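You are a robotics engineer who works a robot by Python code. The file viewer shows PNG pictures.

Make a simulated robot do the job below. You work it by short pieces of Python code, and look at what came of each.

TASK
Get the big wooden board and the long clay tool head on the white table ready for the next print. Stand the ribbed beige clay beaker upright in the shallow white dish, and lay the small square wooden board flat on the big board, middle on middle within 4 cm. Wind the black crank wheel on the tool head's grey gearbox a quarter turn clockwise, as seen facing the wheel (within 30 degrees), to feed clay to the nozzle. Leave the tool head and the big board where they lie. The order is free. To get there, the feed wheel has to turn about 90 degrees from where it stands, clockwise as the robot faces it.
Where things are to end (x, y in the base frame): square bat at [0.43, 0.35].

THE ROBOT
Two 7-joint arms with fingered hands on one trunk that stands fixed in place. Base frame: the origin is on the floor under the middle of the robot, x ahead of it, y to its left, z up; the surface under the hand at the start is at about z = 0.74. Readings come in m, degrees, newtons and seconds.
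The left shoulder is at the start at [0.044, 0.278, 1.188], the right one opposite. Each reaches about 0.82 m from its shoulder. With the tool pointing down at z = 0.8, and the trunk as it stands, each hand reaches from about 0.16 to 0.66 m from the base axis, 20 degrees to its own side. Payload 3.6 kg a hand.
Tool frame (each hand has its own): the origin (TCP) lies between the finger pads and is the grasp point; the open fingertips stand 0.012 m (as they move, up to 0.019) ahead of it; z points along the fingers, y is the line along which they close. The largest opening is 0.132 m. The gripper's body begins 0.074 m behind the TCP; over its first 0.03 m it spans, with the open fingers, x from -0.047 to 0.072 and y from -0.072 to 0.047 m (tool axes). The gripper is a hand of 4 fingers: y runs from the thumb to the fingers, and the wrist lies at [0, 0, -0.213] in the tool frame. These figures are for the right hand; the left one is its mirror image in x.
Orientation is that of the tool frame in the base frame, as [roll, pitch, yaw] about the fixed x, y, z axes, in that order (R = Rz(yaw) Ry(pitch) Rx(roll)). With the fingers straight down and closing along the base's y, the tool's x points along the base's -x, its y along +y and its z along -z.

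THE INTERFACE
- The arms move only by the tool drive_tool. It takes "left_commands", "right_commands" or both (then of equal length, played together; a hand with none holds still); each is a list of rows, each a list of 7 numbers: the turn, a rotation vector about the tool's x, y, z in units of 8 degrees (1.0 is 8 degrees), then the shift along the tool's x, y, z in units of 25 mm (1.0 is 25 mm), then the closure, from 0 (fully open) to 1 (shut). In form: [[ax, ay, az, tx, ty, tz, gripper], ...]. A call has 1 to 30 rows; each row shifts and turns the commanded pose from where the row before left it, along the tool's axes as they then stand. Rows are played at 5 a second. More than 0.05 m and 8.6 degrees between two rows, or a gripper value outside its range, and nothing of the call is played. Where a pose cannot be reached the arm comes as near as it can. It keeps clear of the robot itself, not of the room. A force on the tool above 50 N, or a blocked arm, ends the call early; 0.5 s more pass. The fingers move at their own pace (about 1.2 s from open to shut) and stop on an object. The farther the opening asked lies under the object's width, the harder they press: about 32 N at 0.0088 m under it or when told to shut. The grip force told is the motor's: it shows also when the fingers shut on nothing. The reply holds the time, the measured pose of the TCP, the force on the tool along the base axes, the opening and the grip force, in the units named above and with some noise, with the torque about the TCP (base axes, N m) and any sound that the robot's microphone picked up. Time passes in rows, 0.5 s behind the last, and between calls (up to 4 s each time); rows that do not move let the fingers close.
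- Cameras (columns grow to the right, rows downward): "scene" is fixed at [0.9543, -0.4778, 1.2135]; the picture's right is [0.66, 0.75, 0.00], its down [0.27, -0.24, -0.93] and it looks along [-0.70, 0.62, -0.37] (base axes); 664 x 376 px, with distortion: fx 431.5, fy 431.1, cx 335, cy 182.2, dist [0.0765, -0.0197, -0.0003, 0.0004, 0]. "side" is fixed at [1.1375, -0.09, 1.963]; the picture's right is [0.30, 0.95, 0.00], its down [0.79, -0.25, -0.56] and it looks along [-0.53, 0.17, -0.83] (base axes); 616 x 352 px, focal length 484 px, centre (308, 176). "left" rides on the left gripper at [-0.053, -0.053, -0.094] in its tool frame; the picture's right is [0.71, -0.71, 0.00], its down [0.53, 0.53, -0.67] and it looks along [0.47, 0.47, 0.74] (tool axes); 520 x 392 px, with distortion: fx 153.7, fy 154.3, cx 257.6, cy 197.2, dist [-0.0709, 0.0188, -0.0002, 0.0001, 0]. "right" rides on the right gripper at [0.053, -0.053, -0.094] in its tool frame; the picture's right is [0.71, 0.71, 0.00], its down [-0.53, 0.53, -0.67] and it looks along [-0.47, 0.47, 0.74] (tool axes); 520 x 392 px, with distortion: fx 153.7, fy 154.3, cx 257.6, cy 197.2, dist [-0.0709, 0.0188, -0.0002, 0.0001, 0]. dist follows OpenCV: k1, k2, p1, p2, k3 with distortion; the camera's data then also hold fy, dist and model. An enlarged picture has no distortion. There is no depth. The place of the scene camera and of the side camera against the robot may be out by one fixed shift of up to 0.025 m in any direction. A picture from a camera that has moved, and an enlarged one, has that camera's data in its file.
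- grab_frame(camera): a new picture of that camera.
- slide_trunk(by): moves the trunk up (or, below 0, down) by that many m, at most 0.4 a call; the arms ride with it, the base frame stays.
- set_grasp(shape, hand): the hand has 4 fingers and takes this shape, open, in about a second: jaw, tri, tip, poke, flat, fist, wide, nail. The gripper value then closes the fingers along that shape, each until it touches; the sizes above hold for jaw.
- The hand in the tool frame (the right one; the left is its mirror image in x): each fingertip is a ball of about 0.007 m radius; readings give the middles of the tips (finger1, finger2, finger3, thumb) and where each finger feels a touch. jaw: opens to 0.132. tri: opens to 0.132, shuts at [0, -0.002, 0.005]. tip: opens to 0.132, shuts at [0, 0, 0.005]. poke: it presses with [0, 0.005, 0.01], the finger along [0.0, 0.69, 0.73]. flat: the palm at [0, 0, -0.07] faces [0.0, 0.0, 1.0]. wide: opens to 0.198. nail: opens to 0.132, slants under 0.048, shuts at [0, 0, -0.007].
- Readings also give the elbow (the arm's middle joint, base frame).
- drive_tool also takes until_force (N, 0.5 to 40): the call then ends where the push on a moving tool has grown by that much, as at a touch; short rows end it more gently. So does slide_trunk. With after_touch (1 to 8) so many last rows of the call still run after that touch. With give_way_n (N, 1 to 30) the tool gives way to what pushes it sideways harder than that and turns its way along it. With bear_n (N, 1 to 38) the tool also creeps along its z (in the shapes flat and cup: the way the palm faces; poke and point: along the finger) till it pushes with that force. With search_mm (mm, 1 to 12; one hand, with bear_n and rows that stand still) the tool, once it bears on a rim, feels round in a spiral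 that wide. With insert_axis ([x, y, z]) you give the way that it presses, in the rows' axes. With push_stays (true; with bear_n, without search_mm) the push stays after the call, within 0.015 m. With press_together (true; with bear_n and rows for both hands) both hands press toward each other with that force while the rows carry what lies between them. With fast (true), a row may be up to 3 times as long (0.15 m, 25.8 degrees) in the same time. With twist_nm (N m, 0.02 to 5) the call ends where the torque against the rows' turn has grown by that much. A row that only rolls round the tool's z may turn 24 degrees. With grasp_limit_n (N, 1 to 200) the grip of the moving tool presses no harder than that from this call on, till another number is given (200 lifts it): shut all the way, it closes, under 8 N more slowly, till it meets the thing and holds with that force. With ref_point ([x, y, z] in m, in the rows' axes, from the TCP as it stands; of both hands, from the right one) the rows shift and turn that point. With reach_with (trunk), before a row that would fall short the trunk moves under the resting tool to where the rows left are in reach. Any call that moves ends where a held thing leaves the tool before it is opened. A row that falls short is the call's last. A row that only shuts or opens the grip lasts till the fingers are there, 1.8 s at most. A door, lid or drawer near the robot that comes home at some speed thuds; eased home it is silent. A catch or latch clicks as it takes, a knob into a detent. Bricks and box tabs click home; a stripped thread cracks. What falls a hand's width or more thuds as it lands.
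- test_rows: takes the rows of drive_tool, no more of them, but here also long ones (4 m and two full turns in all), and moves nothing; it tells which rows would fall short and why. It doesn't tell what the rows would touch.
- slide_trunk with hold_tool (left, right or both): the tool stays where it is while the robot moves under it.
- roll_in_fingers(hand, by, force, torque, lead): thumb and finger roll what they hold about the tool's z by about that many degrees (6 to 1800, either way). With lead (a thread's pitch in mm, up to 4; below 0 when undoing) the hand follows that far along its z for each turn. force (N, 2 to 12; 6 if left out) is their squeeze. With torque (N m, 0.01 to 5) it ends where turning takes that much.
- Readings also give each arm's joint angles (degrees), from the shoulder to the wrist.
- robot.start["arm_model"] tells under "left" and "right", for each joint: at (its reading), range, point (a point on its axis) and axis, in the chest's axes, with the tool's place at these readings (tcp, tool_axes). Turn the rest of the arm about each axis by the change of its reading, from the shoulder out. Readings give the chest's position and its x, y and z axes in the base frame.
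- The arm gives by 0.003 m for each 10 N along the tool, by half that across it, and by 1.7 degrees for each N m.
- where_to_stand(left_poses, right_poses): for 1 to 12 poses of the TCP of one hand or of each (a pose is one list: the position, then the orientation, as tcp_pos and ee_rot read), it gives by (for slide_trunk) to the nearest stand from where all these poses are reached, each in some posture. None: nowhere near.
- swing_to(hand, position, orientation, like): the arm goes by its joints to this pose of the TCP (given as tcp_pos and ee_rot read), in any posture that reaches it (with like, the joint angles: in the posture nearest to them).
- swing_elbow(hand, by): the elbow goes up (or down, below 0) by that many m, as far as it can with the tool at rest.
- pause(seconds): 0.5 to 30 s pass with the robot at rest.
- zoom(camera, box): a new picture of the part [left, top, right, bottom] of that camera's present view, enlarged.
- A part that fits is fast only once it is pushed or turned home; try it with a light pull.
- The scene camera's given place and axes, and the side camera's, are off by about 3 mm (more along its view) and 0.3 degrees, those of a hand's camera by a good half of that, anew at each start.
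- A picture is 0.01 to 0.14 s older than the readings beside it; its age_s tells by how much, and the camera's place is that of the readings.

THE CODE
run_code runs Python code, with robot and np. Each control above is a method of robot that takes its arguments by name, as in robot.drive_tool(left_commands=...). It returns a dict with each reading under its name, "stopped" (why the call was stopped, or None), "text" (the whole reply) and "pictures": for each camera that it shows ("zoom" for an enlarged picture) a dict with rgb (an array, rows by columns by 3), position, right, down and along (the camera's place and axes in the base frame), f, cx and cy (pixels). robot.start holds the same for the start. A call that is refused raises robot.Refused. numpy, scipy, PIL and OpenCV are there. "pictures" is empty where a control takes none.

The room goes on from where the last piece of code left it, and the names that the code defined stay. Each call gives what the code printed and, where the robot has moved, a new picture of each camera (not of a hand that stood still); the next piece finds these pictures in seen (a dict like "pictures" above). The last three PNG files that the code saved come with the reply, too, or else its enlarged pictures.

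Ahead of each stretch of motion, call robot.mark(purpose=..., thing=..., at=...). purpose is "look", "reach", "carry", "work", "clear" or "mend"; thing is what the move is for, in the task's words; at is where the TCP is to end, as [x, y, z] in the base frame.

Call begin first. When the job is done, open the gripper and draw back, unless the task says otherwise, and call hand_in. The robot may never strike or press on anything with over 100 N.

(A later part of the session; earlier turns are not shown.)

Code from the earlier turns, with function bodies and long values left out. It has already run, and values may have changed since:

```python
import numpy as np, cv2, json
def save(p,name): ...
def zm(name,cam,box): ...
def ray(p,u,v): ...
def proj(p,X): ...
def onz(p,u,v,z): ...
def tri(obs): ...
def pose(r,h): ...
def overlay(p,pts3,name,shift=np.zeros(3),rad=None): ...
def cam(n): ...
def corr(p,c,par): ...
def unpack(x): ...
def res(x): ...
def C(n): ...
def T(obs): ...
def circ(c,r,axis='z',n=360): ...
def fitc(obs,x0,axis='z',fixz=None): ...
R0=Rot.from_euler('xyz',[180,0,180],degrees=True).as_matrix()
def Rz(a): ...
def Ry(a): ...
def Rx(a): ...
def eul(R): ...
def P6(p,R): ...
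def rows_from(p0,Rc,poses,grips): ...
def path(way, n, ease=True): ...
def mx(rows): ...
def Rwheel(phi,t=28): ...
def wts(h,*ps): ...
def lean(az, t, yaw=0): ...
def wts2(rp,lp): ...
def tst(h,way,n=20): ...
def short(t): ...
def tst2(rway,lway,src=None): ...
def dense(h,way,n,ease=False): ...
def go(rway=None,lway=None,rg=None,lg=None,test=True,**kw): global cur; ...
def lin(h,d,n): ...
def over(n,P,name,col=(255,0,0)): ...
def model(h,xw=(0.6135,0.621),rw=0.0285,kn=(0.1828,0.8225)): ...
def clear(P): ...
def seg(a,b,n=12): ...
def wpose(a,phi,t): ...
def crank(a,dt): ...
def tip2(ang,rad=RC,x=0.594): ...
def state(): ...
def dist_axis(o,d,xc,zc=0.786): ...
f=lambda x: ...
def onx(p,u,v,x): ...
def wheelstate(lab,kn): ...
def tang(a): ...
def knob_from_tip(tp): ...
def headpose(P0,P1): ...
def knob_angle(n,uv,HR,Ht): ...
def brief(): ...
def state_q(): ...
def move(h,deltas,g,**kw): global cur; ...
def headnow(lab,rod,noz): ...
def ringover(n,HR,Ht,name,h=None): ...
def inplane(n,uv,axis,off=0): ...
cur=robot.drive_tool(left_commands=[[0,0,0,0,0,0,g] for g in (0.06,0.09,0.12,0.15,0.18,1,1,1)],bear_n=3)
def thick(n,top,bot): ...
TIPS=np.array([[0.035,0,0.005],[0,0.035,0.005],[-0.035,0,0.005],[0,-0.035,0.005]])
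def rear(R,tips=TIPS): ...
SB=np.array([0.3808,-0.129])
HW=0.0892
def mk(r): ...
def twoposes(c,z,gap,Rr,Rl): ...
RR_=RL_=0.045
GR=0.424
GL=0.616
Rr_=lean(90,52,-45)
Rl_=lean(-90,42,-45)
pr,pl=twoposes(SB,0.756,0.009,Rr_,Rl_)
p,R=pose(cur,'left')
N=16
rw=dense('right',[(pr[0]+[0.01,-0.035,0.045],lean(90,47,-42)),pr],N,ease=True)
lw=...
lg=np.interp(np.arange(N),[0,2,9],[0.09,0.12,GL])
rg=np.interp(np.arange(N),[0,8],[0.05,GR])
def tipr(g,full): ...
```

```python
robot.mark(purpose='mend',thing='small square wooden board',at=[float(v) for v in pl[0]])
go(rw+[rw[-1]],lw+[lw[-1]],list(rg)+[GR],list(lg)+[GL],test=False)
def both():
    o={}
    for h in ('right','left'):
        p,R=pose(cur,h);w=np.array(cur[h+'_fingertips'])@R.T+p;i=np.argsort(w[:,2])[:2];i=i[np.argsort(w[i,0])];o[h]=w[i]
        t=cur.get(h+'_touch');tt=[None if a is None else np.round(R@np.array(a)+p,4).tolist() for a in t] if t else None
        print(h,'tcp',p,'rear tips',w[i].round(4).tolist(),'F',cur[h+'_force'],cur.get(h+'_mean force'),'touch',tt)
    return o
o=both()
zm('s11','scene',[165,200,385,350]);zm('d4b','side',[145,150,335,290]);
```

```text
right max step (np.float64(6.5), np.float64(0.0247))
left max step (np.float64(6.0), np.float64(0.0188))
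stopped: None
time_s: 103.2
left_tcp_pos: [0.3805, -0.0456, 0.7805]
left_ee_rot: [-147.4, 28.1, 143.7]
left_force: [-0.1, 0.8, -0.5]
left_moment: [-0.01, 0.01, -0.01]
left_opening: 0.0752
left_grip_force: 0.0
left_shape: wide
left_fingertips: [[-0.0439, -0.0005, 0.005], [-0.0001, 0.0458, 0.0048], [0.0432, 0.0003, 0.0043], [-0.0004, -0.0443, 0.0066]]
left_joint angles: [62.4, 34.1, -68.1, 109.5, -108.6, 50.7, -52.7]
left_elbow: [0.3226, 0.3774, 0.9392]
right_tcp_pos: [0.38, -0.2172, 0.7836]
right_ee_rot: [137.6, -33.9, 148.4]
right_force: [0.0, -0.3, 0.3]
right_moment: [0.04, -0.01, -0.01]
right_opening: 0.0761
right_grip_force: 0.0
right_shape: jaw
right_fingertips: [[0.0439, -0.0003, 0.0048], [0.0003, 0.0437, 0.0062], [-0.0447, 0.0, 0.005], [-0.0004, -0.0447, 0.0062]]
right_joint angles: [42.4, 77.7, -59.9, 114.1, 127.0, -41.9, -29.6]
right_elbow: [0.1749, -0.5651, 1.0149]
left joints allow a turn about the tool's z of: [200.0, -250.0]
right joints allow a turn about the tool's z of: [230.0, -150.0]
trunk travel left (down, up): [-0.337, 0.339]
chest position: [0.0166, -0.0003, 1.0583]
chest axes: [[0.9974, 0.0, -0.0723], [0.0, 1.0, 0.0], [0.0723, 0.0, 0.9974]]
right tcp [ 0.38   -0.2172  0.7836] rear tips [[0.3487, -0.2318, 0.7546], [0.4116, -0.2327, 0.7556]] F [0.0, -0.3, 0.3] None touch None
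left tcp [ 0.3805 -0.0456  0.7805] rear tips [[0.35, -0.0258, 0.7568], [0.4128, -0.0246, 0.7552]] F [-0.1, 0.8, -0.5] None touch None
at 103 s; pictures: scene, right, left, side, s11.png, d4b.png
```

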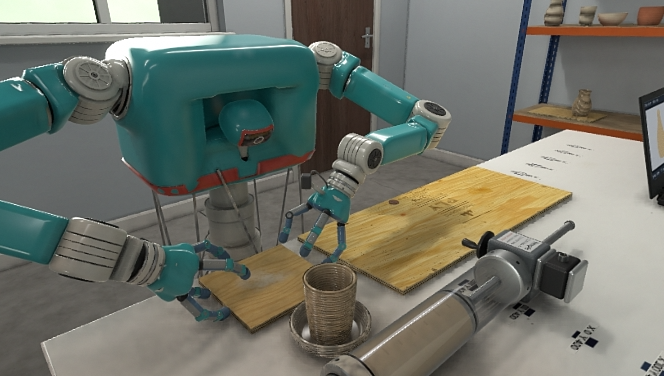

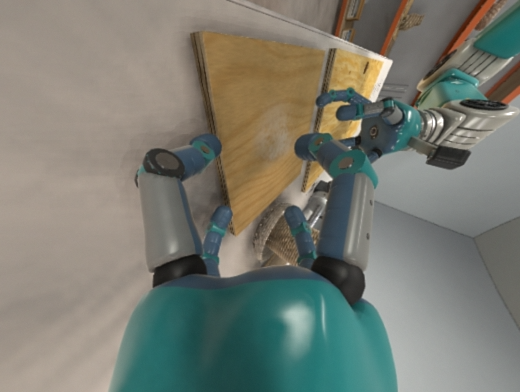

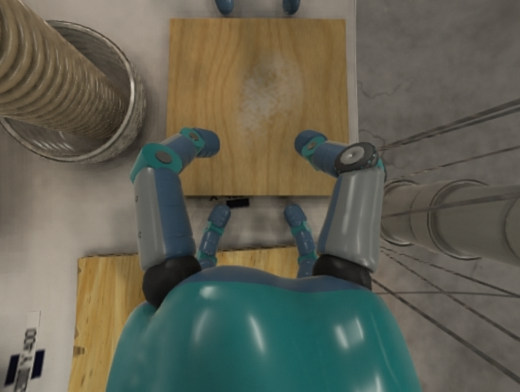

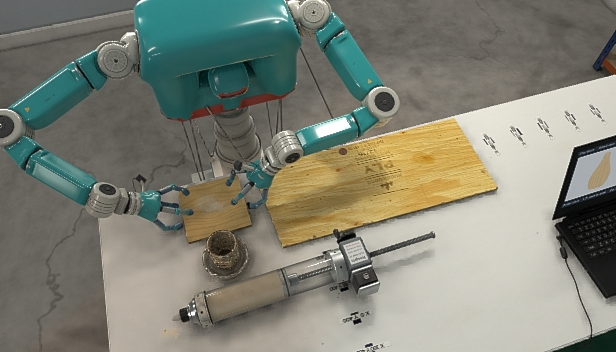

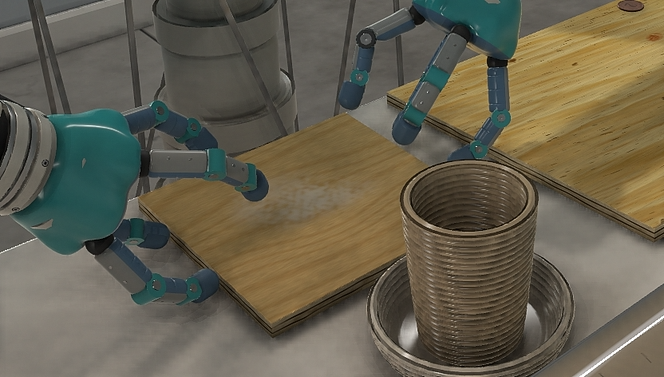

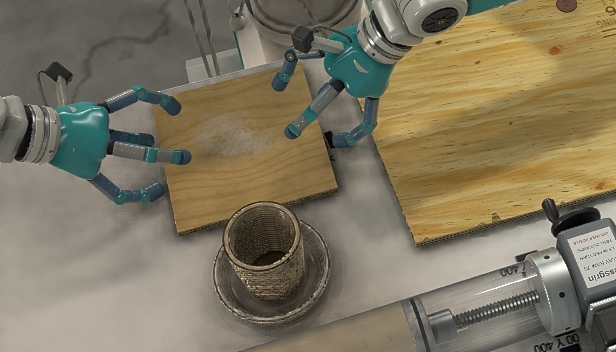

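```python
robot.mark(purpose='reach',thing='small square wooden board',at=[0.3805,-0.049,0.771])
go(lin('right',[0,0.002,-0.0098],5),lin('left',[0,-0.003,-0.0106],5),GR,GL,test=False,until_force=3)
o=both()
zm('s11','scene',[185,280,265,340]);
```

```text
right max step (np.float64(0.0), np.float64(0.002))
left max step (np.float64(0.0), np.float64(0.0022))
stopped: stopped in row 5 (left hand): the force on the tool changed by as much as was asked; the commanded pose now lies on the row's line, as far along as the tool got
time_s: 104.9
left_tcp_pos: [0.3803, -0.0471, 0.7728]
left_ee_rot: [-147.5, 28.2, 143.7]
left_force: [1.2, 0.4, 3.5]
left_moment: [0.06, 0.01, 0.01]
left_opening: 0.0748
left_grip_force: 0.1
left_shape: wide
left_fingertips: [[-0.0439, -0.0005, 0.005], [0.0002, 0.0442, 0.0043], [0.0432, 0.0003, 0.0043], [-0.0004, -0.0443, 0.0066]]
left_touch: [-, [0.0039, 0.0455, 0.0128], [0.045, 0.0041, 0.0132], -]
left_joint angles: [61.8, 33.5, -68.7, 108.6, -109.5, 50.2, -53.1]
left_elbow: [0.3197, 0.3787, 0.9387]
right_tcp_pos: [0.3798, -0.2145, 0.7768]
right_ee_rot: [137.7, -33.9, 148.4]
right_force: [-0.4, 0.2, 1.4]
right_moment: [0.0, 0.04, -0.02]
right_opening: 0.0751
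right_grip_force: 0.1
right_shape: jaw
right_fingertips: [[0.0439, -0.0003, 0.0048], [0.0003, 0.0437, 0.0062], [-0.0447, 0.0, 0.005], [0.0004, -0.0433, 0.0055]]
right_touch: [-, -, -, [-0.0041, -0.0478, 0.0122]]
right_joint angles: [42.0, 76.7, -60.3, 113.4, 126.3, -41.7, -29.8]
right_elbow: [0.1774, -0.5621, 1.0083]
left joints allow a turn about the tool's z of: [200.0, -250.0]
right joints allow a turn about the tool's z of: [230.0, -150.0]
trunk travel left (down, up): [-0.335, 0.341]
chest position: [0.0164, -0.0002, 1.0583]
chest axes: [[0.9974, 0.0, -0.0721], [0.0, 1.0, -0.0001], [0.0721, 0.0001, 0.9974]]
stopped in row 5 (left hand): the force on the tool changed by as much as was asked; the commanded pose now lies on the row's line, as far along as the tool got
right tcp [ 0.3798 -0.2145  0.7768] rear tips [[0.3489, -0.2287, 0.7495], [0.4114, -0.23, 0.7488]] F [-0.4, 0.2, 1.4] None touch [None, None, None, [0.3489, -0.2274, 0.7403]]
left tcp [ 0.3803 -0.0471  0.7728] rear tips [[0.3498, -0.0273, 0.749], [0.4113, -0.0265, 0.7486]] F [1.2, 0.4, 3.5] None touch [None, [0.4096, -0.0295, 0.7399], [0.3513, -0.0303, 0.7398], None]
at 105 s; pictures: scene, right, left, side, s11.png
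```

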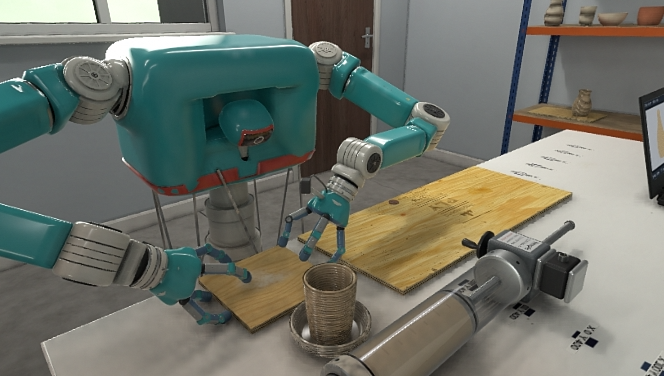

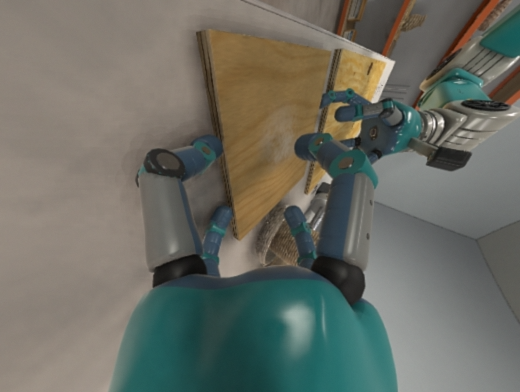

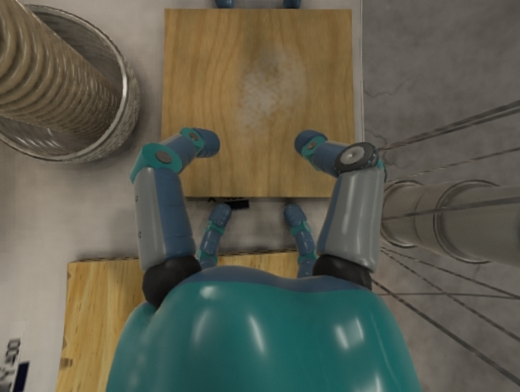

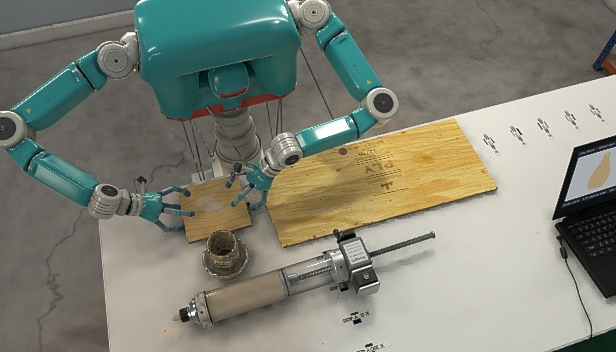

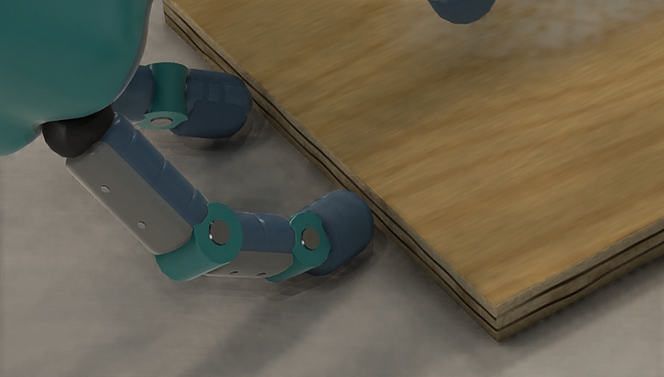

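```python
def refpt(c):
    p,R=pose(cur,'right');return [float(v) for v in R.T@(np.array(c)-p)]
n=10
cur=robot.drive_tool(right_commands=[[0,0,0,0,0,0,GR]]*n,left_commands=[[0,0,0,0,0,0,GL]]*n,bear_n=12,press_together=True,ref_point=refpt([*SB,0.746]))
print(cur['stopped']);print(cur['text']);o=both()
zm('s11','scene',[185,280,265,340]);zm('r7','right',[170,100,280,260]);zm('l12','left',[190,170,330,250]);
```

```text
None
time_s: 107.4
left_tcp_pos: [0.38, -0.0537, 0.7723]
left_ee_rot: [-148.6, 27.6, 143.2]
left_force: [-1.6, 11.7, 5.2]
left_mean force: [-1.14, 9.36, 5.22]
left_moment: [0.44, -0.03, 0.16]
left_opening: 0.076
left_grip_force: 0.1
left_shape: wide
left_fingertips: [[-0.0439, -0.0005, 0.005], [0.0001, 0.0463, 0.0052], [0.0455, 0.0, 0.0049], [-0.0004, -0.0443, 0.0066]]
left_touch: [-, [-0.0015, 0.0463, 0.013], [0.0475, -0.0022, 0.0133], -]
left_joint angles: [62.8, 32.0, -69.0, 107.8, -110.4, 51.4, -51.7]
left_elbow: [0.3225, 0.3679, 0.9384]
right_tcp_pos: [0.3812, -0.2094, 0.776]
right_ee_rot: [138.8, -33.3, 147.4]
right_force: [-0.3, -12.1, 5.1]
right_mean force: [-0.07, -9.99, 3.89]
right_moment: [-0.42, 0.12, -0.08]
right_opening: 0.077
right_grip_force: 0.1
right_shape: jaw
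right_fingertips: [[0.0439, -0.0003, 0.0048], [0.0003, 0.0437, 0.0062], [-0.0461, -0.0005, 0.0049], [0.0004, -0.0449, 0.0056]]
right_touch: [-, -, [-0.0473, 0.0041, 0.0133], [-0.0002, -0.0477, 0.0121]]
right_joint angles: [43.4, 76.4, -61.4, 114.3, 123.7, -40.7, -26.4]
right_elbow: [0.181, -0.5627, 1.0134]
left joints allow a turn about the tool's z of: [200.0, -250.0]
right joints allow a turn about the tool's z of: [230.0, -150.0]
trunk travel left (down, up): [-0.335, 0.341]
chest position: [0.015, 0.0004, 1.0577]
chest axes: [[0.9974, 0.0, -0.0716], [0.0, 1.0, -0.0001], [0.0716, 0.0001, 0.9974]]
right tcp [ 0.3812 -0.2094  0.776 ] rear tips [[0.3491, -0.2246, 0.748], [0.4133, -0.2266, 0.7473]] F [-0.3, -12.1, 5.1] [-0.07, -9.99, 3.89] touch [None, None, [0.4175, -0.2186, 0.7439], [0.3476, -0.221, 0.742]]
left tcp [ 0.38   -0.0537  0.7723] rear tips [[0.3477, -0.0328, 0.7475], [0.4126, -0.0321, 0.7469]] F [-1.6, 11.7, 5.2] [-1.14, 9.36, 5.22] touch [None, [0.4137, -0.038, 0.7418], [0.3448, -0.0384, 0.7412], None]
at 107 s; pictures: scene, right, left, side, s11.png, r7.png, l12.png
```

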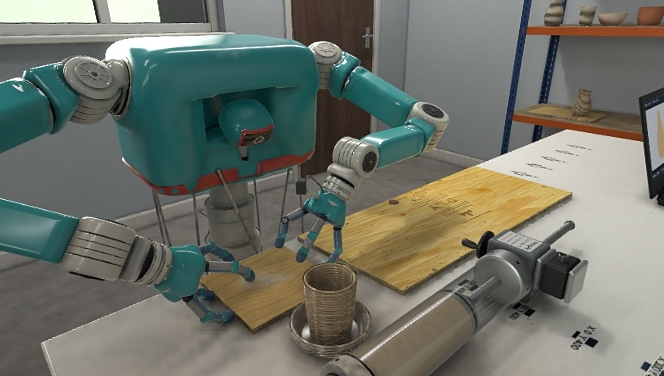

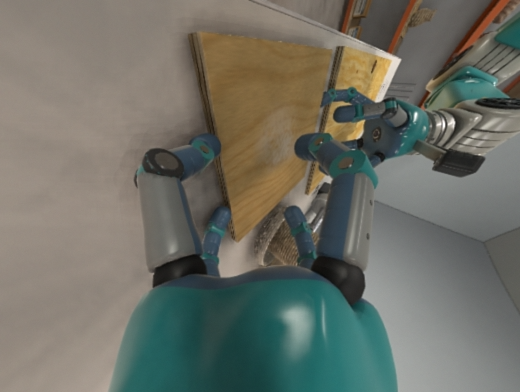

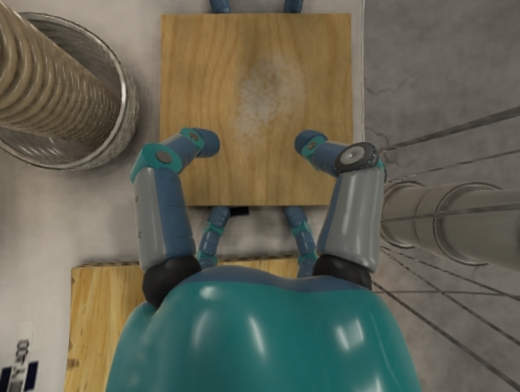

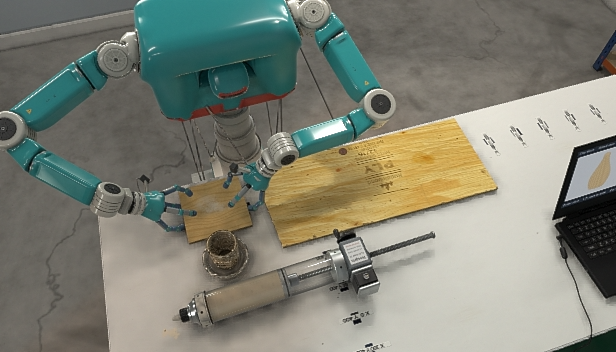

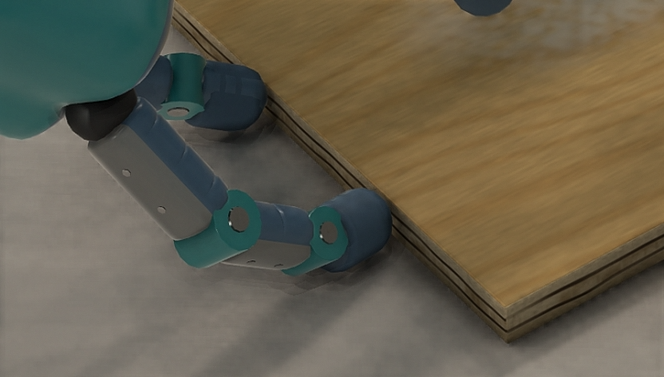

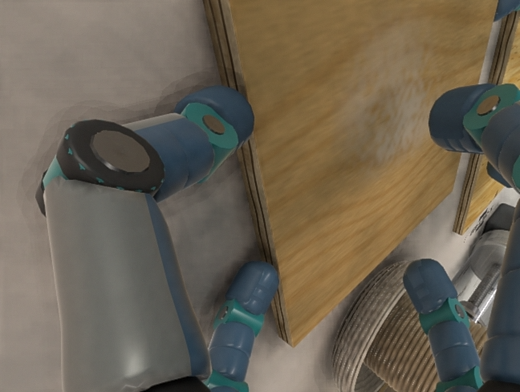

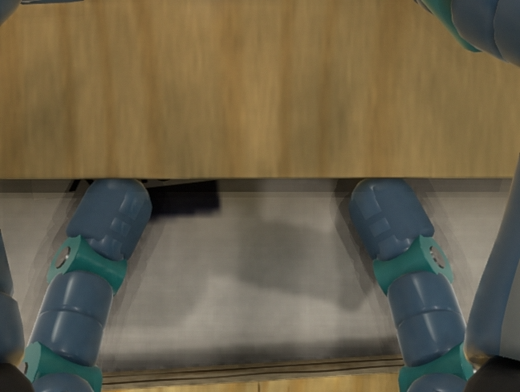

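```python
def carry(ds,c,bear=12,**kw):
    global cur
    a={}
    for h,g in (('right',GR),('left',GL)):
        p,R=pose(cur,h);a[h+'_commands']=rows_from(p,R,[(p+np.array(d),R) for d in ds],[g]*len(ds))
    print(mx(a['right_commands']))
    if kw.pop('dry',False): return robot.test_rows(**a)['text'].split('\n')[0]
    cur=robot.drive_tool(**a,bear_n=bear,press_together=True,ref_point=refpt(c),**kw);print('stopped',cur['stopped'],cur['time_s']);return both()
robot.mark(purpose='carry',thing='small square wooden board',at=[0.429,0.423,0.785])
o=carry([[0,0,0.032*s] for s in (0.05,0.15,0.3,0.48,0.66,0.82,0.94,1)],[*SB,0.746])
zm('s11','scene',[185,250,325,345]);zm('r7','right',[170,100,280,260]);
```

```text
(np.float64(0.0), np.float64(0.0058))
stopped None 109.5
right tcp [ 0.3819 -0.2092  0.8064] rear tips [[0.3498, -0.2243, 0.7783], [0.414, -0.2265, 0.7778]] F [1.1, -12.5, -0.6] None touch [None, None, [0.4173, -0.2193, 0.7747], [0.3469, -0.2196, 0.7763]]
left tcp [ 0.3799 -0.0543  0.8022] rear tips [[0.3467, -0.0322, 0.7769], [0.4128, -0.0319, 0.7768]] F [-1.4, 11.9, -1.3] None touch [None, [0.4169, -0.0389, 0.7713], [0.3426, -0.0391, 0.7729], None]
at 109 s; pictures: scene, right, left, side, s11.png, r7.png
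```

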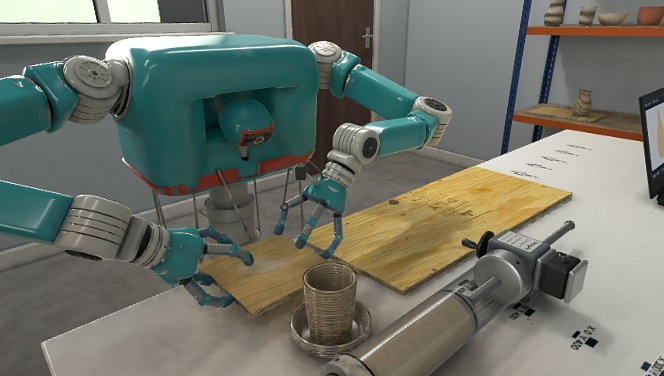

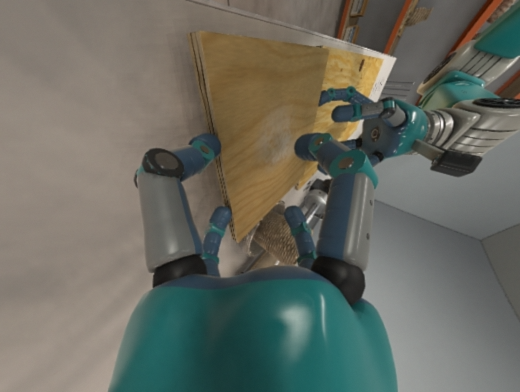

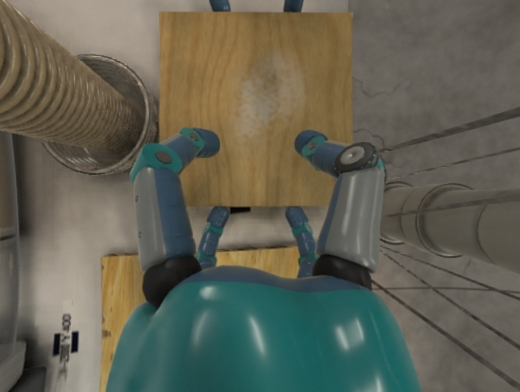

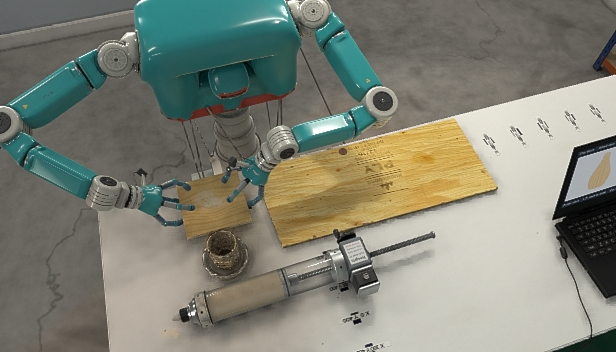

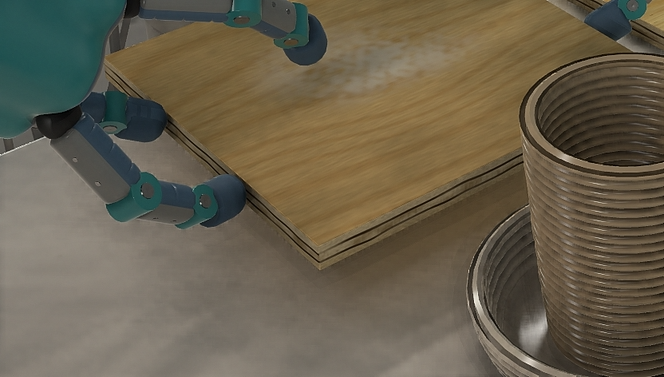

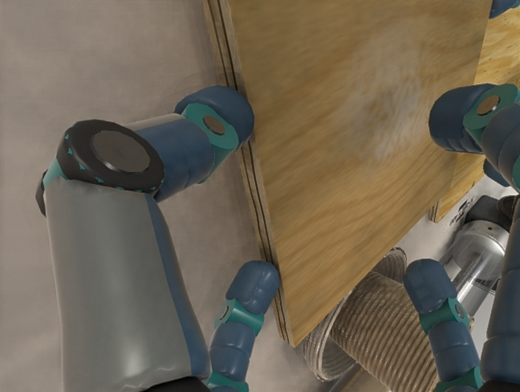

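```python
def prof(n,ramp=0.22):
    tt=np.linspace(0,1,1001);v=np.sin(np.clip(np.minimum(tt,1-tt)/ramp,0,1)*np.pi/2);c=np.r_[0,np.cumsum((v[1:]+v[:-1])/2)];c/=c[-1];return np.interp(np.arange(1,n+1)/n,tt,c)
def sm(u): u=np.clip(u,0,1);return u*u*(3-2*u)
ok=None
for ye in (0.348,0.342,0.335,0.325):
    DY=ye+0.129;DX=0.428-0.381
    ds=[[DX*sm((s-0.25)/0.7),DY*s,0.005*sm(s/0.1)-0.007*sm((s-0.85)/0.15)] for s in prof(30)]
    t1=carry(ds,None,dry=True)
    t2=carry(ds[2::3]+[np.array(ds[-1])+[0,0.003,-0.01],np.array(ds[-1])+[0,0.003,-0.02]],None,dry=True)
    print(ye,t1[:150],'|',t2[:150])
    if 'every' in t1 and 'every' in t2: ok=ds;break
if ok is not None:
    o=carry(ok,[0.381,-0.129,0.776])
    print(cur['text'])
    zm('s18','scene',[370,160,560,270]);zm('d5b','side',[240,105,510,260]);
```

```text
(np.float64(0.0), np.float64(0.0193))
(np.float64(0.0), np.float64(0.058))
0.348 every row is in reach | every row is in reach
(np.float64(0.0), np.float64(0.0193))
stopped stopped in row 29 (right hand): the arm was blocked (hand on the other arm); the commanded pose is now the measured one 115.7
right tcp [0.4236 0.2999 0.8118] rear tips [[0.3922, 0.2856, 0.7839], [0.4547, 0.2849, 0.7834]] F [0.0, 0.0, -0.3] None touch None
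left tcp [0.4274 0.3578 0.7971] rear tips [[0.3962, 0.3778, 0.7725], [0.4595, 0.3787, 0.7722]] F [-0.3, 0.1, 0.2] None touch None
time_s: 115.7
left_tcp_pos: [0.4274, 0.3578, 0.7971]
left_ee_rot: [-147.4, 28.5, 143.4]
left_force: [-0.3, 0.1, 0.2]
left_moment: [-0.02, 0.02, 0.03]
left_opening: 0.0774
left_grip_force: 0.1
left_shape: wide
left_fingertips: [[-0.0446, -0.0006, 0.0062], [0.0002, 0.0455, 0.0044], [0.0442, 0.0, 0.0047], [0.0005, -0.0458, 0.0053]]
left_joint angles: [35.7, 80.5, -43.0, 94.4, -53.9, 66.9, -128.3]
left_elbow: [0.1556, 0.5716, 1.0221]
right_tcp_pos: [0.4236, 0.2999, 0.8118]
right_ee_rot: [137.7, -33.8, 148.4]
right_force: [0.0, 0.0, -0.3]
right_moment: [0.03, -0.02, -0.01]
right_opening: 0.0771
right_grip_force: 0.0
right_shape: jaw
right_fingertips: [[0.047, -0.0002, 0.0053], [-0.0001, 0.0466, 0.0049], [-0.0443, -0.0004, 0.0057], [0.0005, -0.044, 0.0058]]
right_joint angles: [79.6, -8.7, -67.7, 51.9, 87.7, -38.0, 17.6]
right_elbow: [0.3171, -0.1356, 0.9717]
left joints allow a turn about the tool's z of: [50.0, -320.0]
right joints allow a turn about the tool's z of: [130.0, -190.0]
the right upper arm leant on something, up to 36 N
trunk travel left (down, up): [-0.335, 0.341]
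chest position: [0.016, 0.0008, 1.0581]
chest axes: [[0.9974, 0.0, -0.0724], [0.0, 1.0, -0.0001], [0.0724, 0.0001, 0.9974]]
hardest press of base, trunk or arm so far: 32 N
stops so far: 1
stopped in row 29 (right hand): the arm was blocked (hand on the other arm); the commanded pose is now the measured one
at 116 s; hardest press of base, trunk or arm so far: 32 N; pictures: scene, right, left, side, s18.png, d5b.png
```

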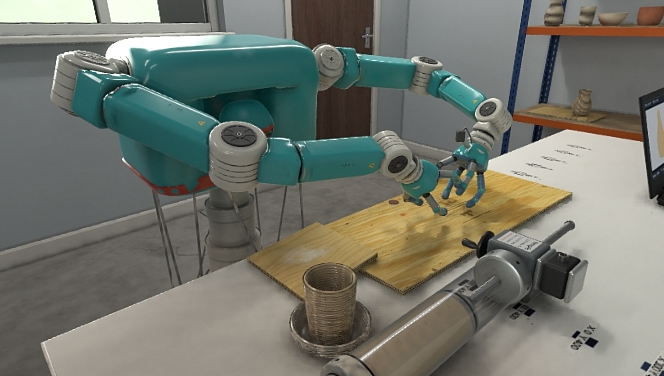

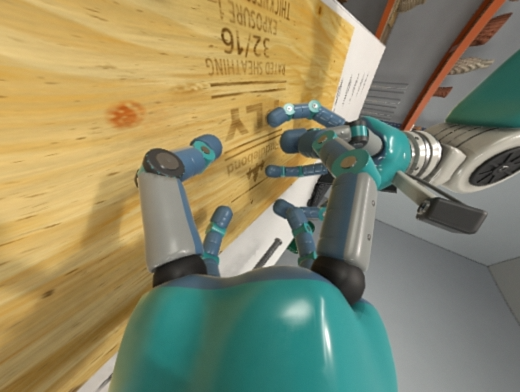

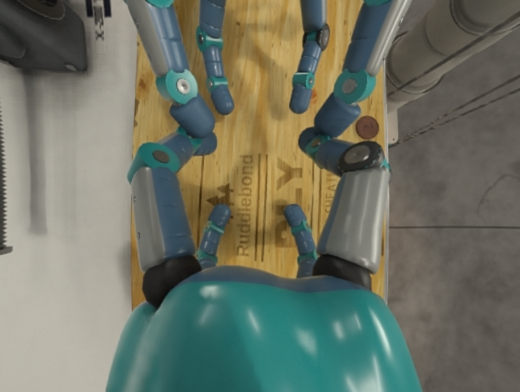

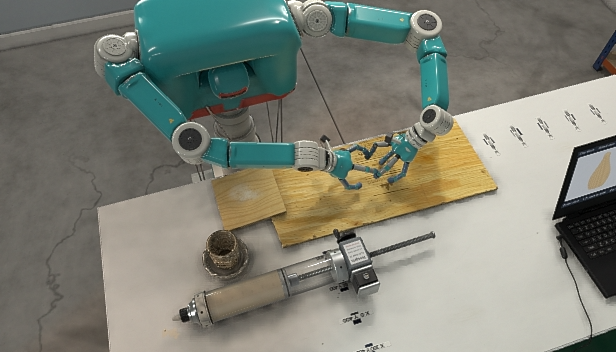

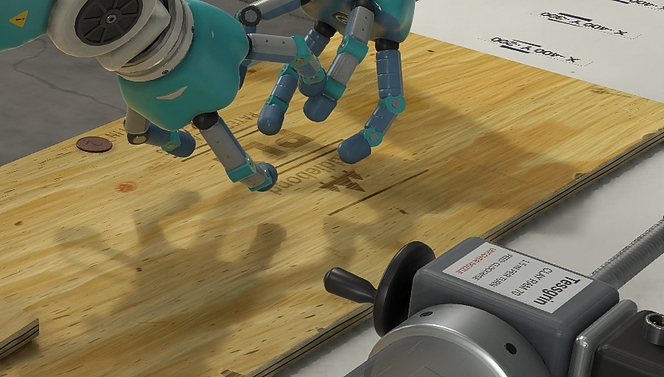

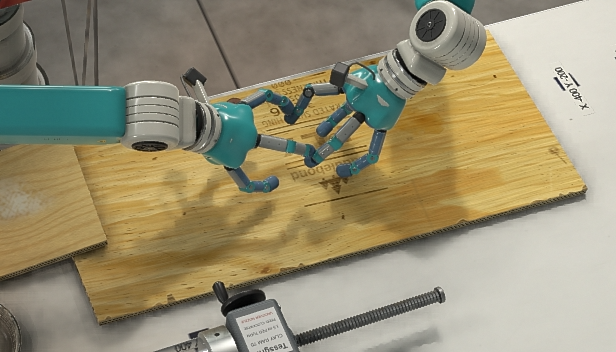

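```python
zm('s19','scene',[235,210,405,320]);zm('d18','side',[195,150,315,250]);zm('d5b','side',[240,105,510,260]);
```

```text
at 116 s; hardest press of base, trunk or arm so far: 32 N; pictures: s19.png, d18.png, d5b.png
```

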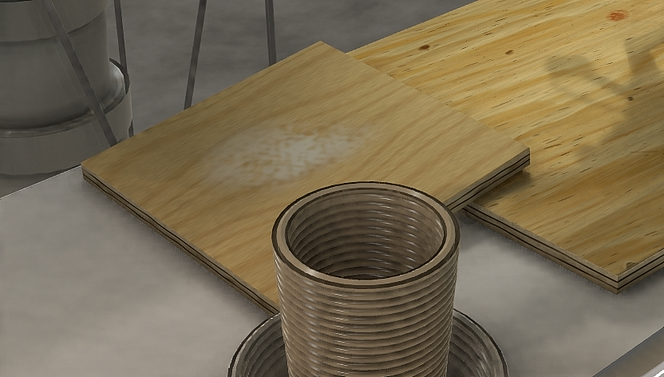

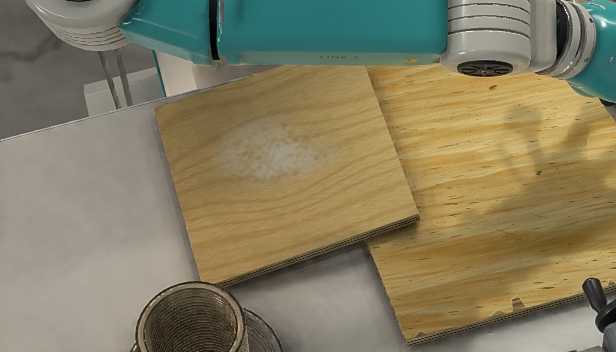

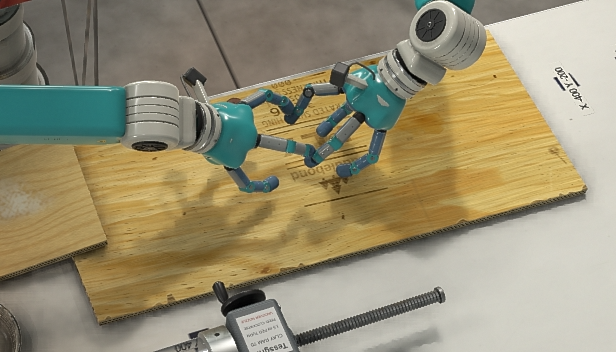

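```python
A_=T([('s19',82,166),('d18',155,108)]);C_=T([('s19',530,149),('d18',419,214)]);print(A_,C_)
A_=A_[0];C_=C_[0]
B_=onz(C('s19'),322,41,C_[2]+0.001);D_=onz(C('d18'),203,290,A_[2]);print('B',B_,'D approx',D_)
cen=(A_+C_)/2;ey=(B_-A_)/np.linalg.norm(B_-A_);ex=(C_-B_)/np.linalg.norm(C_-B_)
print(cen,ex,ey,np.linalg.norm(B_-A_),np.linalg.norm(C_-B_),np.degrees(np.arctan2(ex[1],ex[0])),np.degrees(np.arcsin(ey[2])))
print('edge A->D dir',onz(C('d18'),198,275,A_[2])-A_)
```

```text
(array([ 0.2895, -0.1184,  0.7507]), array([0., 0.])) (array([0.4649, 0.0625, 0.7675]), array([0.0002, 0.0002]))
B [0.2869 0.0597 0.7685] D approx [ 0.4702 -0.1162  0.7507]
[ 0.3772 -0.0279  0.7591] [ 0.9999  0.016  -0.0056] [-0.0144  0.995   0.0993] 0.17898249638307065 0.17809769643233356 0.9181867872720202 5.69700084488672
edge A->D dir [0.1666 0.0012 0.    ]
at 116 s; hardest press of base, trunk or arm so far: 32 N; pictures: none, as the robot has not moved
```

```python
Rc=lean(90,5.6,0.9);pc=cen+Rc[:,2]*0.019;pre=cen+Rc[:,2]*0.004;print(pc,pre)
pr_,Rr0=pose(cur,'right');pl_,Rl0=pose(cur,'left')
N=26
rw=dense('right',[(pr_+[-0.002,-0.05,0.008],Rr0),([0.415,0.05,0.885],lean(90,35,-32)),([0.43,-0.2,0.935],lean(90,12,-12)),([0.44,-0.40,0.95],R0)],22,ease=True);rw+=[rw[-1]]*(N-22)
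lw=[(pl_,Rl0)]*3+dense('left',[([0.41,0.22,0.84],lean(-90,24,-28)),([0.382,0.01,0.825],lean(90,2,-2)),(pre-Rc[:,2]*0.035,Rc),(pre,Rc)],N-3,ease=True)
lg=np.interp(np.arange(N),[0,6,15],[GL,GL,0.04]);rg=np.interp(np.arange(N),[0,8,16],[GR,GR,0])
for (q,Q),g,(q2,Q2),g2 in zip(lw,lg,rw,rg):
    w=tipr(g,0.198)@Q.T+q;w2=tipr(g2,0.132)@Q2.T+q2
    print(q,'L low',w[:,2].min().round(3),'maxx',round(w[:,0].max(),3),'| R',q2,w2[:,2].min().round(3),'gap',round(np.min(np.linalg.norm(w[:,None]-w2[None],axis=2)),3))
drag=[(np.array([np.interp(y,[0.1,0.35],[0.377,0.43]),y,0.745]),R0) for y in (0.05,0.15,0.25,0.35)]
print(tst2(rw+[rw[-1]]*4,lw+drag))
```

```text
[ 0.3772 -0.0261  0.7402] [ 0.3772 -0.0275  0.7551]
[0.4274 0.3578 0.7971] L low 0.772 maxx 0.459 | R [0.4234 0.2938 0.8126] 0.784 gap 0.024
[0.4274 0.3578 0.7971] L low 0.772 maxx 0.459 | R [0.4226 0.2762 0.8152] 0.787 gap 0.039
[0.4274 0.3578 0.7971] L low 0.772 maxx 0.459 | R [0.4215 0.2485 0.8201] 0.792 gap 0.065
[0.427  0.3549 0.7985] L low 0.773 maxx 0.459 | R [0.4202 0.2139 0.8288] 0.801 gap 0.097
[0.426  0.3466 0.8024] L low 0.777 maxx 0.459 | R [0.4185 0.1768 0.841 ] 0.813 gap 0.125
[0.4244 0.3333 0.8086] L low 0.784 maxx 0.458 | R [0.417  0.1405 0.8545] 0.827 gap 0.148
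[0.4222 0.316  0.8162] L low 0.792 maxx 0.457 | R [0.4158 0.105  0.8678] 0.84 gap 0.165
[0.4197 0.2958 0.8243] L low 0.797 maxx 0.46 | R [0.4151 0.0689 0.8798] 0.853 gap 0.174
[0.4169 0.274  0.8316] L low 0.803 maxx 0.464 | R [0.4152 0.0309 0.8898] 0.864 gap 0.182
[0.4141 0.2515 0.837 ] L low 0.807 maxx 0.468 | R [ 0.4164 -0.0068  0.899 ] 0.873 gap 0.187
[0.4111 0.2287 0.8398] L low 0.809 maxx 0.473 | R [ 0.4186 -0.0442  0.9078] 0.883 gap 0.192
[0.4081 0.2057 0.8399] L low 0.811 maxx 0.477 | R [ 0.4213 -0.0816  0.9159] 0.892 gap 0.197
[0.4051 0.183  0.8396] L low 0.814 maxx 0.481 | R [ 0.4243 -0.1193  0.9232] 0.901 gap 0.202
[0.4021 0.1605 0.839 ] L low 0.82 maxx 0.486 | R [ 0.4273 -0.1577  0.9295] 0.909 gap 0.207
[0.399  0.1381 0.8381] L low 0.826 maxx 0.49 | R [ 0.4298 -0.1969  0.9347] 0.916 gap 0.212
[0.3959 0.1157 0.8368] L low 0.834 maxx 0.495 | R [ 0.432  -0.2369  0.9389] 0.923 gap 0.217
[0.3929 0.0931 0.8351] L low 0.837 maxx 0.493 | R [ 0.4341 -0.2771  0.9427] 0.929 gap 0.228
[0.3898 0.0702 0.8331] L low 0.84 maxx 0.491 | R [ 0.436  -0.316   0.9458] 0.935 gap 0.242
[0.3867 0.047  0.8304] L low 0.842 maxx 0.488 | R [ 0.4377 -0.3503  0.948 ] 0.94 gap 0.252
[0.3836 0.0231 0.8271] L low 0.841 maxx 0.485 | R [ 0.4389 -0.3771  0.9492] 0.943 gap 0.256
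[ 0.3807 -0.0011  0.8212] L low 0.831 maxx 0.483 | R [ 0.4397 -0.3941  0.9498] 0.944 gap 0.253
[ 0.3783 -0.0214  0.8072] L low 0.814 maxx 0.48 | R [ 0.44 -0.4   0.95] 0.945 gap 0.249
[ 0.3772 -0.031   0.7876] L low 0.793 maxx 0.479 | R [ 0.44 -0.4   0.95] 0.945 gap 0.253
[ 0.3772 -0.0302  0.7699] L low 0.775 maxx 0.479 | R [ 0.44 -0.4   0.95] 0.945 gap 0.265
[ 0.3772 -0.0284  0.7588] L low 0.764 maxx 0.479 | R [ 0.44 -0.4   0.95] 0.945 gap 0.273
[ 0.3772 -0.0275  0.7551] L low 0.76 maxx 0.479 | R [ 0.44 -0.4   0.95] 0.945 gap 0.276
['every row is in reach']
at 116 s; hardest press of base, trunk or arm so far: 32 N; pictures: scene, side
```

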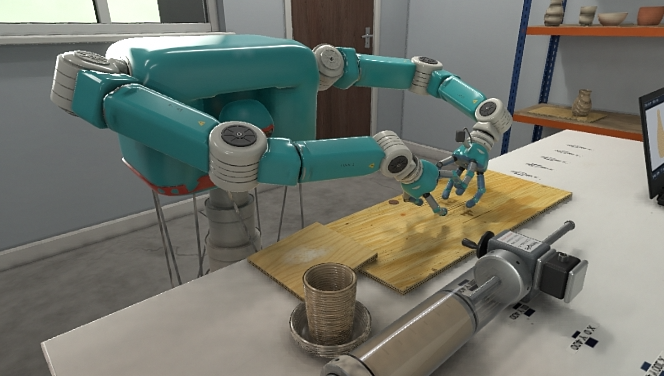

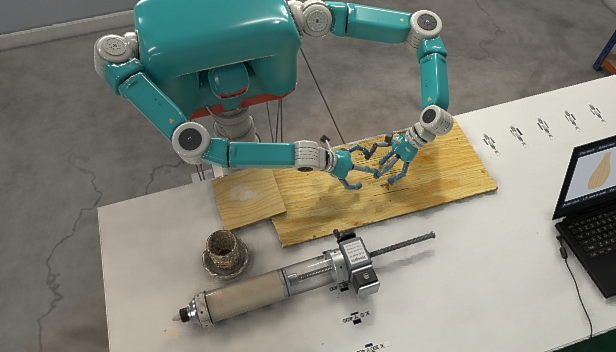

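```python
robot.mark(purpose='mend',thing='small square wooden board',at=[float(v) for v in pc])
go(rw,lw,rg,lg,test=False);print(state_q())
zm('s19','scene',[235,200,405,320]);zm('d18','side',[195,150,315,250]);
```

```text
right max step (np.float64(5.1), np.float64(0.0405))
left max step (np.float64(4.2), np.float64(0.0251))
stopped: None
time_s: 121.3
left_tcp_pos: [0.3778, -0.0259, 0.756]
left_ee_rot: [174.5, 0.0, -179.3]
left_force: [-0.6, -0.5, 1.1]
left_moment: [0.03, -0.02, 0.0]
left_opening: 0.19
left_grip_force: 0.0
left_shape: wide
left_fingertips: [[-0.1036, 0.0006, -0.0164], [-0.0001, 0.1015, -0.0141], [0.1021, 0.0004, -0.0161], [-0.001, -0.1028, -0.0162]]
left_joint angles: [81.8, 13.0, -79.1, 88.8, -102.8, 89.7, 2.5]
left_elbow: [0.3607, 0.2406, 1.0026]
right_tcp_pos: [0.4439, -0.3992, 0.9491]
right_ee_rot: [179.8, -0.4, -179.9]
right_force: [0.7, -0.7, -0.1]
right_moment: [-0.01, 0.0, 0.0]
right_opening: 0.1317
right_grip_force: 0.1
right_shape: jaw
right_fingertips: [[0.0734, 0.0004, 0.0055], [0.0004, 0.0732, 0.0042], [-0.073, -0.0003, 0.0055], [0.0001, -0.0728, 0.0044]]
right_joint angles: [77.9, 85.6, -61.4, 103.9, 102.0, -94.6, -52.8]
right_elbow: [0.1959, -0.5508, 1.1374]
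left joints allow a turn about the tool's z of: [170.0, -180.0]
right joints allow a turn about the tool's z of: [220.0, -120.0]
the right upper arm leant on something, up to 23 N
trunk travel left (down, up): [-0.335, 0.341]
chest position: [0.0164, -0.0005, 1.0622]
chest axes: [[0.9976, 0.0, -0.0696], [0.0, 1.0, 0.0], [0.0696, 0.0, 0.9976]]
hardest press of base, trunk or arm so far: 32 N
stops so far: 1
[[ 0.4814 -0.0256  0.7724]
 [ 0.3767  0.0738  0.7798]
 [ 0.2757 -0.0283  0.7721]
 [ 0.3801 -0.1298  0.7623]]
at 121 s; hardest press of base, trunk or arm so far: 32 N; pictures: scene, right, left, side, s19.png, d18.png
```

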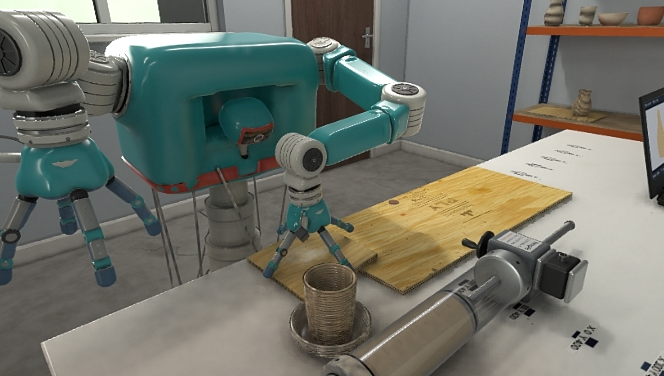

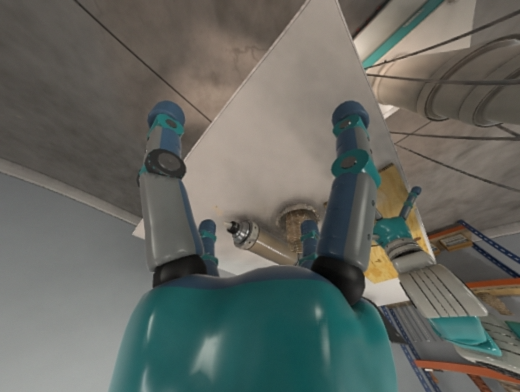

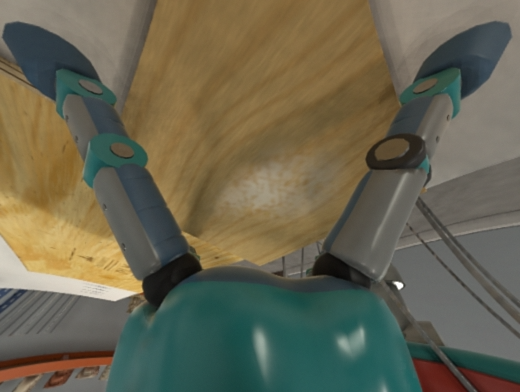

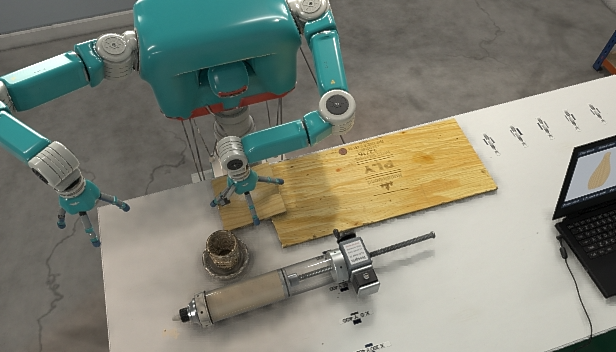

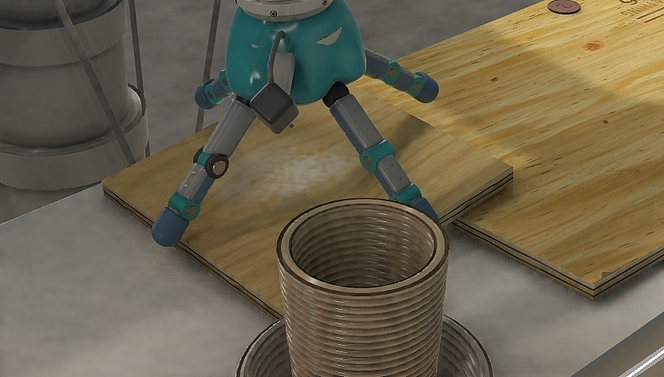

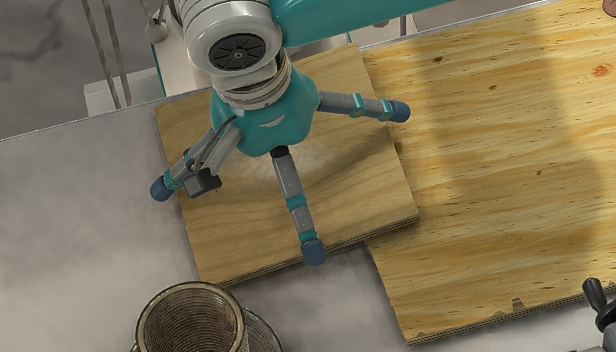

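```python
robot.mark(purpose='reach',thing='small square wooden board',at=[float(v) for v in pc])
p,R=pose(cur,'left')
d=np.array([-0.0006,-0.001,0])+R[:,2]*0.008
go(None,[(p+d*s,R) for s in (0.3,0.65,1,1,1,1,1,1)],None,0.065,test=False,bear_n=3.5)
def lb():
    p,R=pose(cur,'left');t=cur.get('left_touch');tt=[None if a is None else np.round(R@np.array(a)+p,4).tolist() for a in t] if t else None
    print('tips',state_q().round(4).tolist());print('touch',tt)
lb()
zm('s19','scene',[235,200,405,320]);
```

```text
left max step (np.float64(0.0), np.float64(0.0028))
stopped: None
time_s: 123.1
left_tcp_pos: [0.3764, -0.0248, 0.7493]
left_ee_rot: [174.2, -0.1, -179.3]
left_force: [0.8, 0.8, 4.7]
left_mean force: [0.74, 0.55, 5.61]
left_moment: [0.07, 0.13, -0.01]
left_opening: 0.1927
left_grip_force: 5.1
left_shape: wide
left_fingertips: [[-0.098, -0.0003, -0.0112], [0.0001, 0.0963, -0.0092], [0.0975, 0.0001, -0.0106], [-0.0001, -0.0984, -0.0127]]
left_touch: [[-0.0903, -0.0001, -0.0115], [-0.0004, 0.0881, -0.0095], [0.0904, 0.0, -0.0104], [0.0005, -0.0922, -0.012]]
left_joint angles: [81.4, 12.6, -79.7, 88.3, -103.2, 89.3, 2.3]
left_elbow: [0.36, 0.2381, 1.0009]
right_tcp_pos: [0.4437, -0.3992, 0.9491]
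right_ee_rot: [179.8, -0.4, -179.9]
right_force: [-0.4, -0.3, 0.1]
right_mean force: [-0.04, 0.0, 0.14]
right_moment: [-0.02, 0.01, -0.01]
right_opening: 0.1317
right_grip_force: 0.0
right_shape: jaw
right_fingertips: [[0.0734, 0.0004, 0.0055], [0.0004, 0.0732, 0.0042], [-0.073, -0.0003, 0.0055], [0.0001, -0.0728, 0.0044]]
right_joint angles: [77.9, 85.6, -61.4, 103.9, 102.0, -94.6, -52.8]
right_elbow: [0.1959, -0.5508, 1.1374]
left joints allow a turn about the tool's z of: [170.0, -180.0]
trunk travel left (down, up): [-0.34, 0.336]
chest position: [0.0162, -0.0005, 1.0622]
chest axes: [[0.9976, 0.0, -0.0694], [0.0, 1.0, 0.0], [0.0694, 0.0, 0.9976]]
hardest press of base, trunk or arm so far: 32 N
stops so far: 1
tips [[0.4744, -0.025, 0.7602], [0.3752, 0.0701, 0.7682], [0.2789, -0.027, 0.76], [0.3777, -0.124, 0.752]]
touch [[0.4667, -0.025, 0.7606], [0.3758, 0.0619, 0.7677], [0.286, -0.027, 0.7598], [0.377, -0.1177, 0.7519]]
at 123 s; hardest press of base, trunk or arm so far: 32 N; pictures: scene, left, side, s19.png
```

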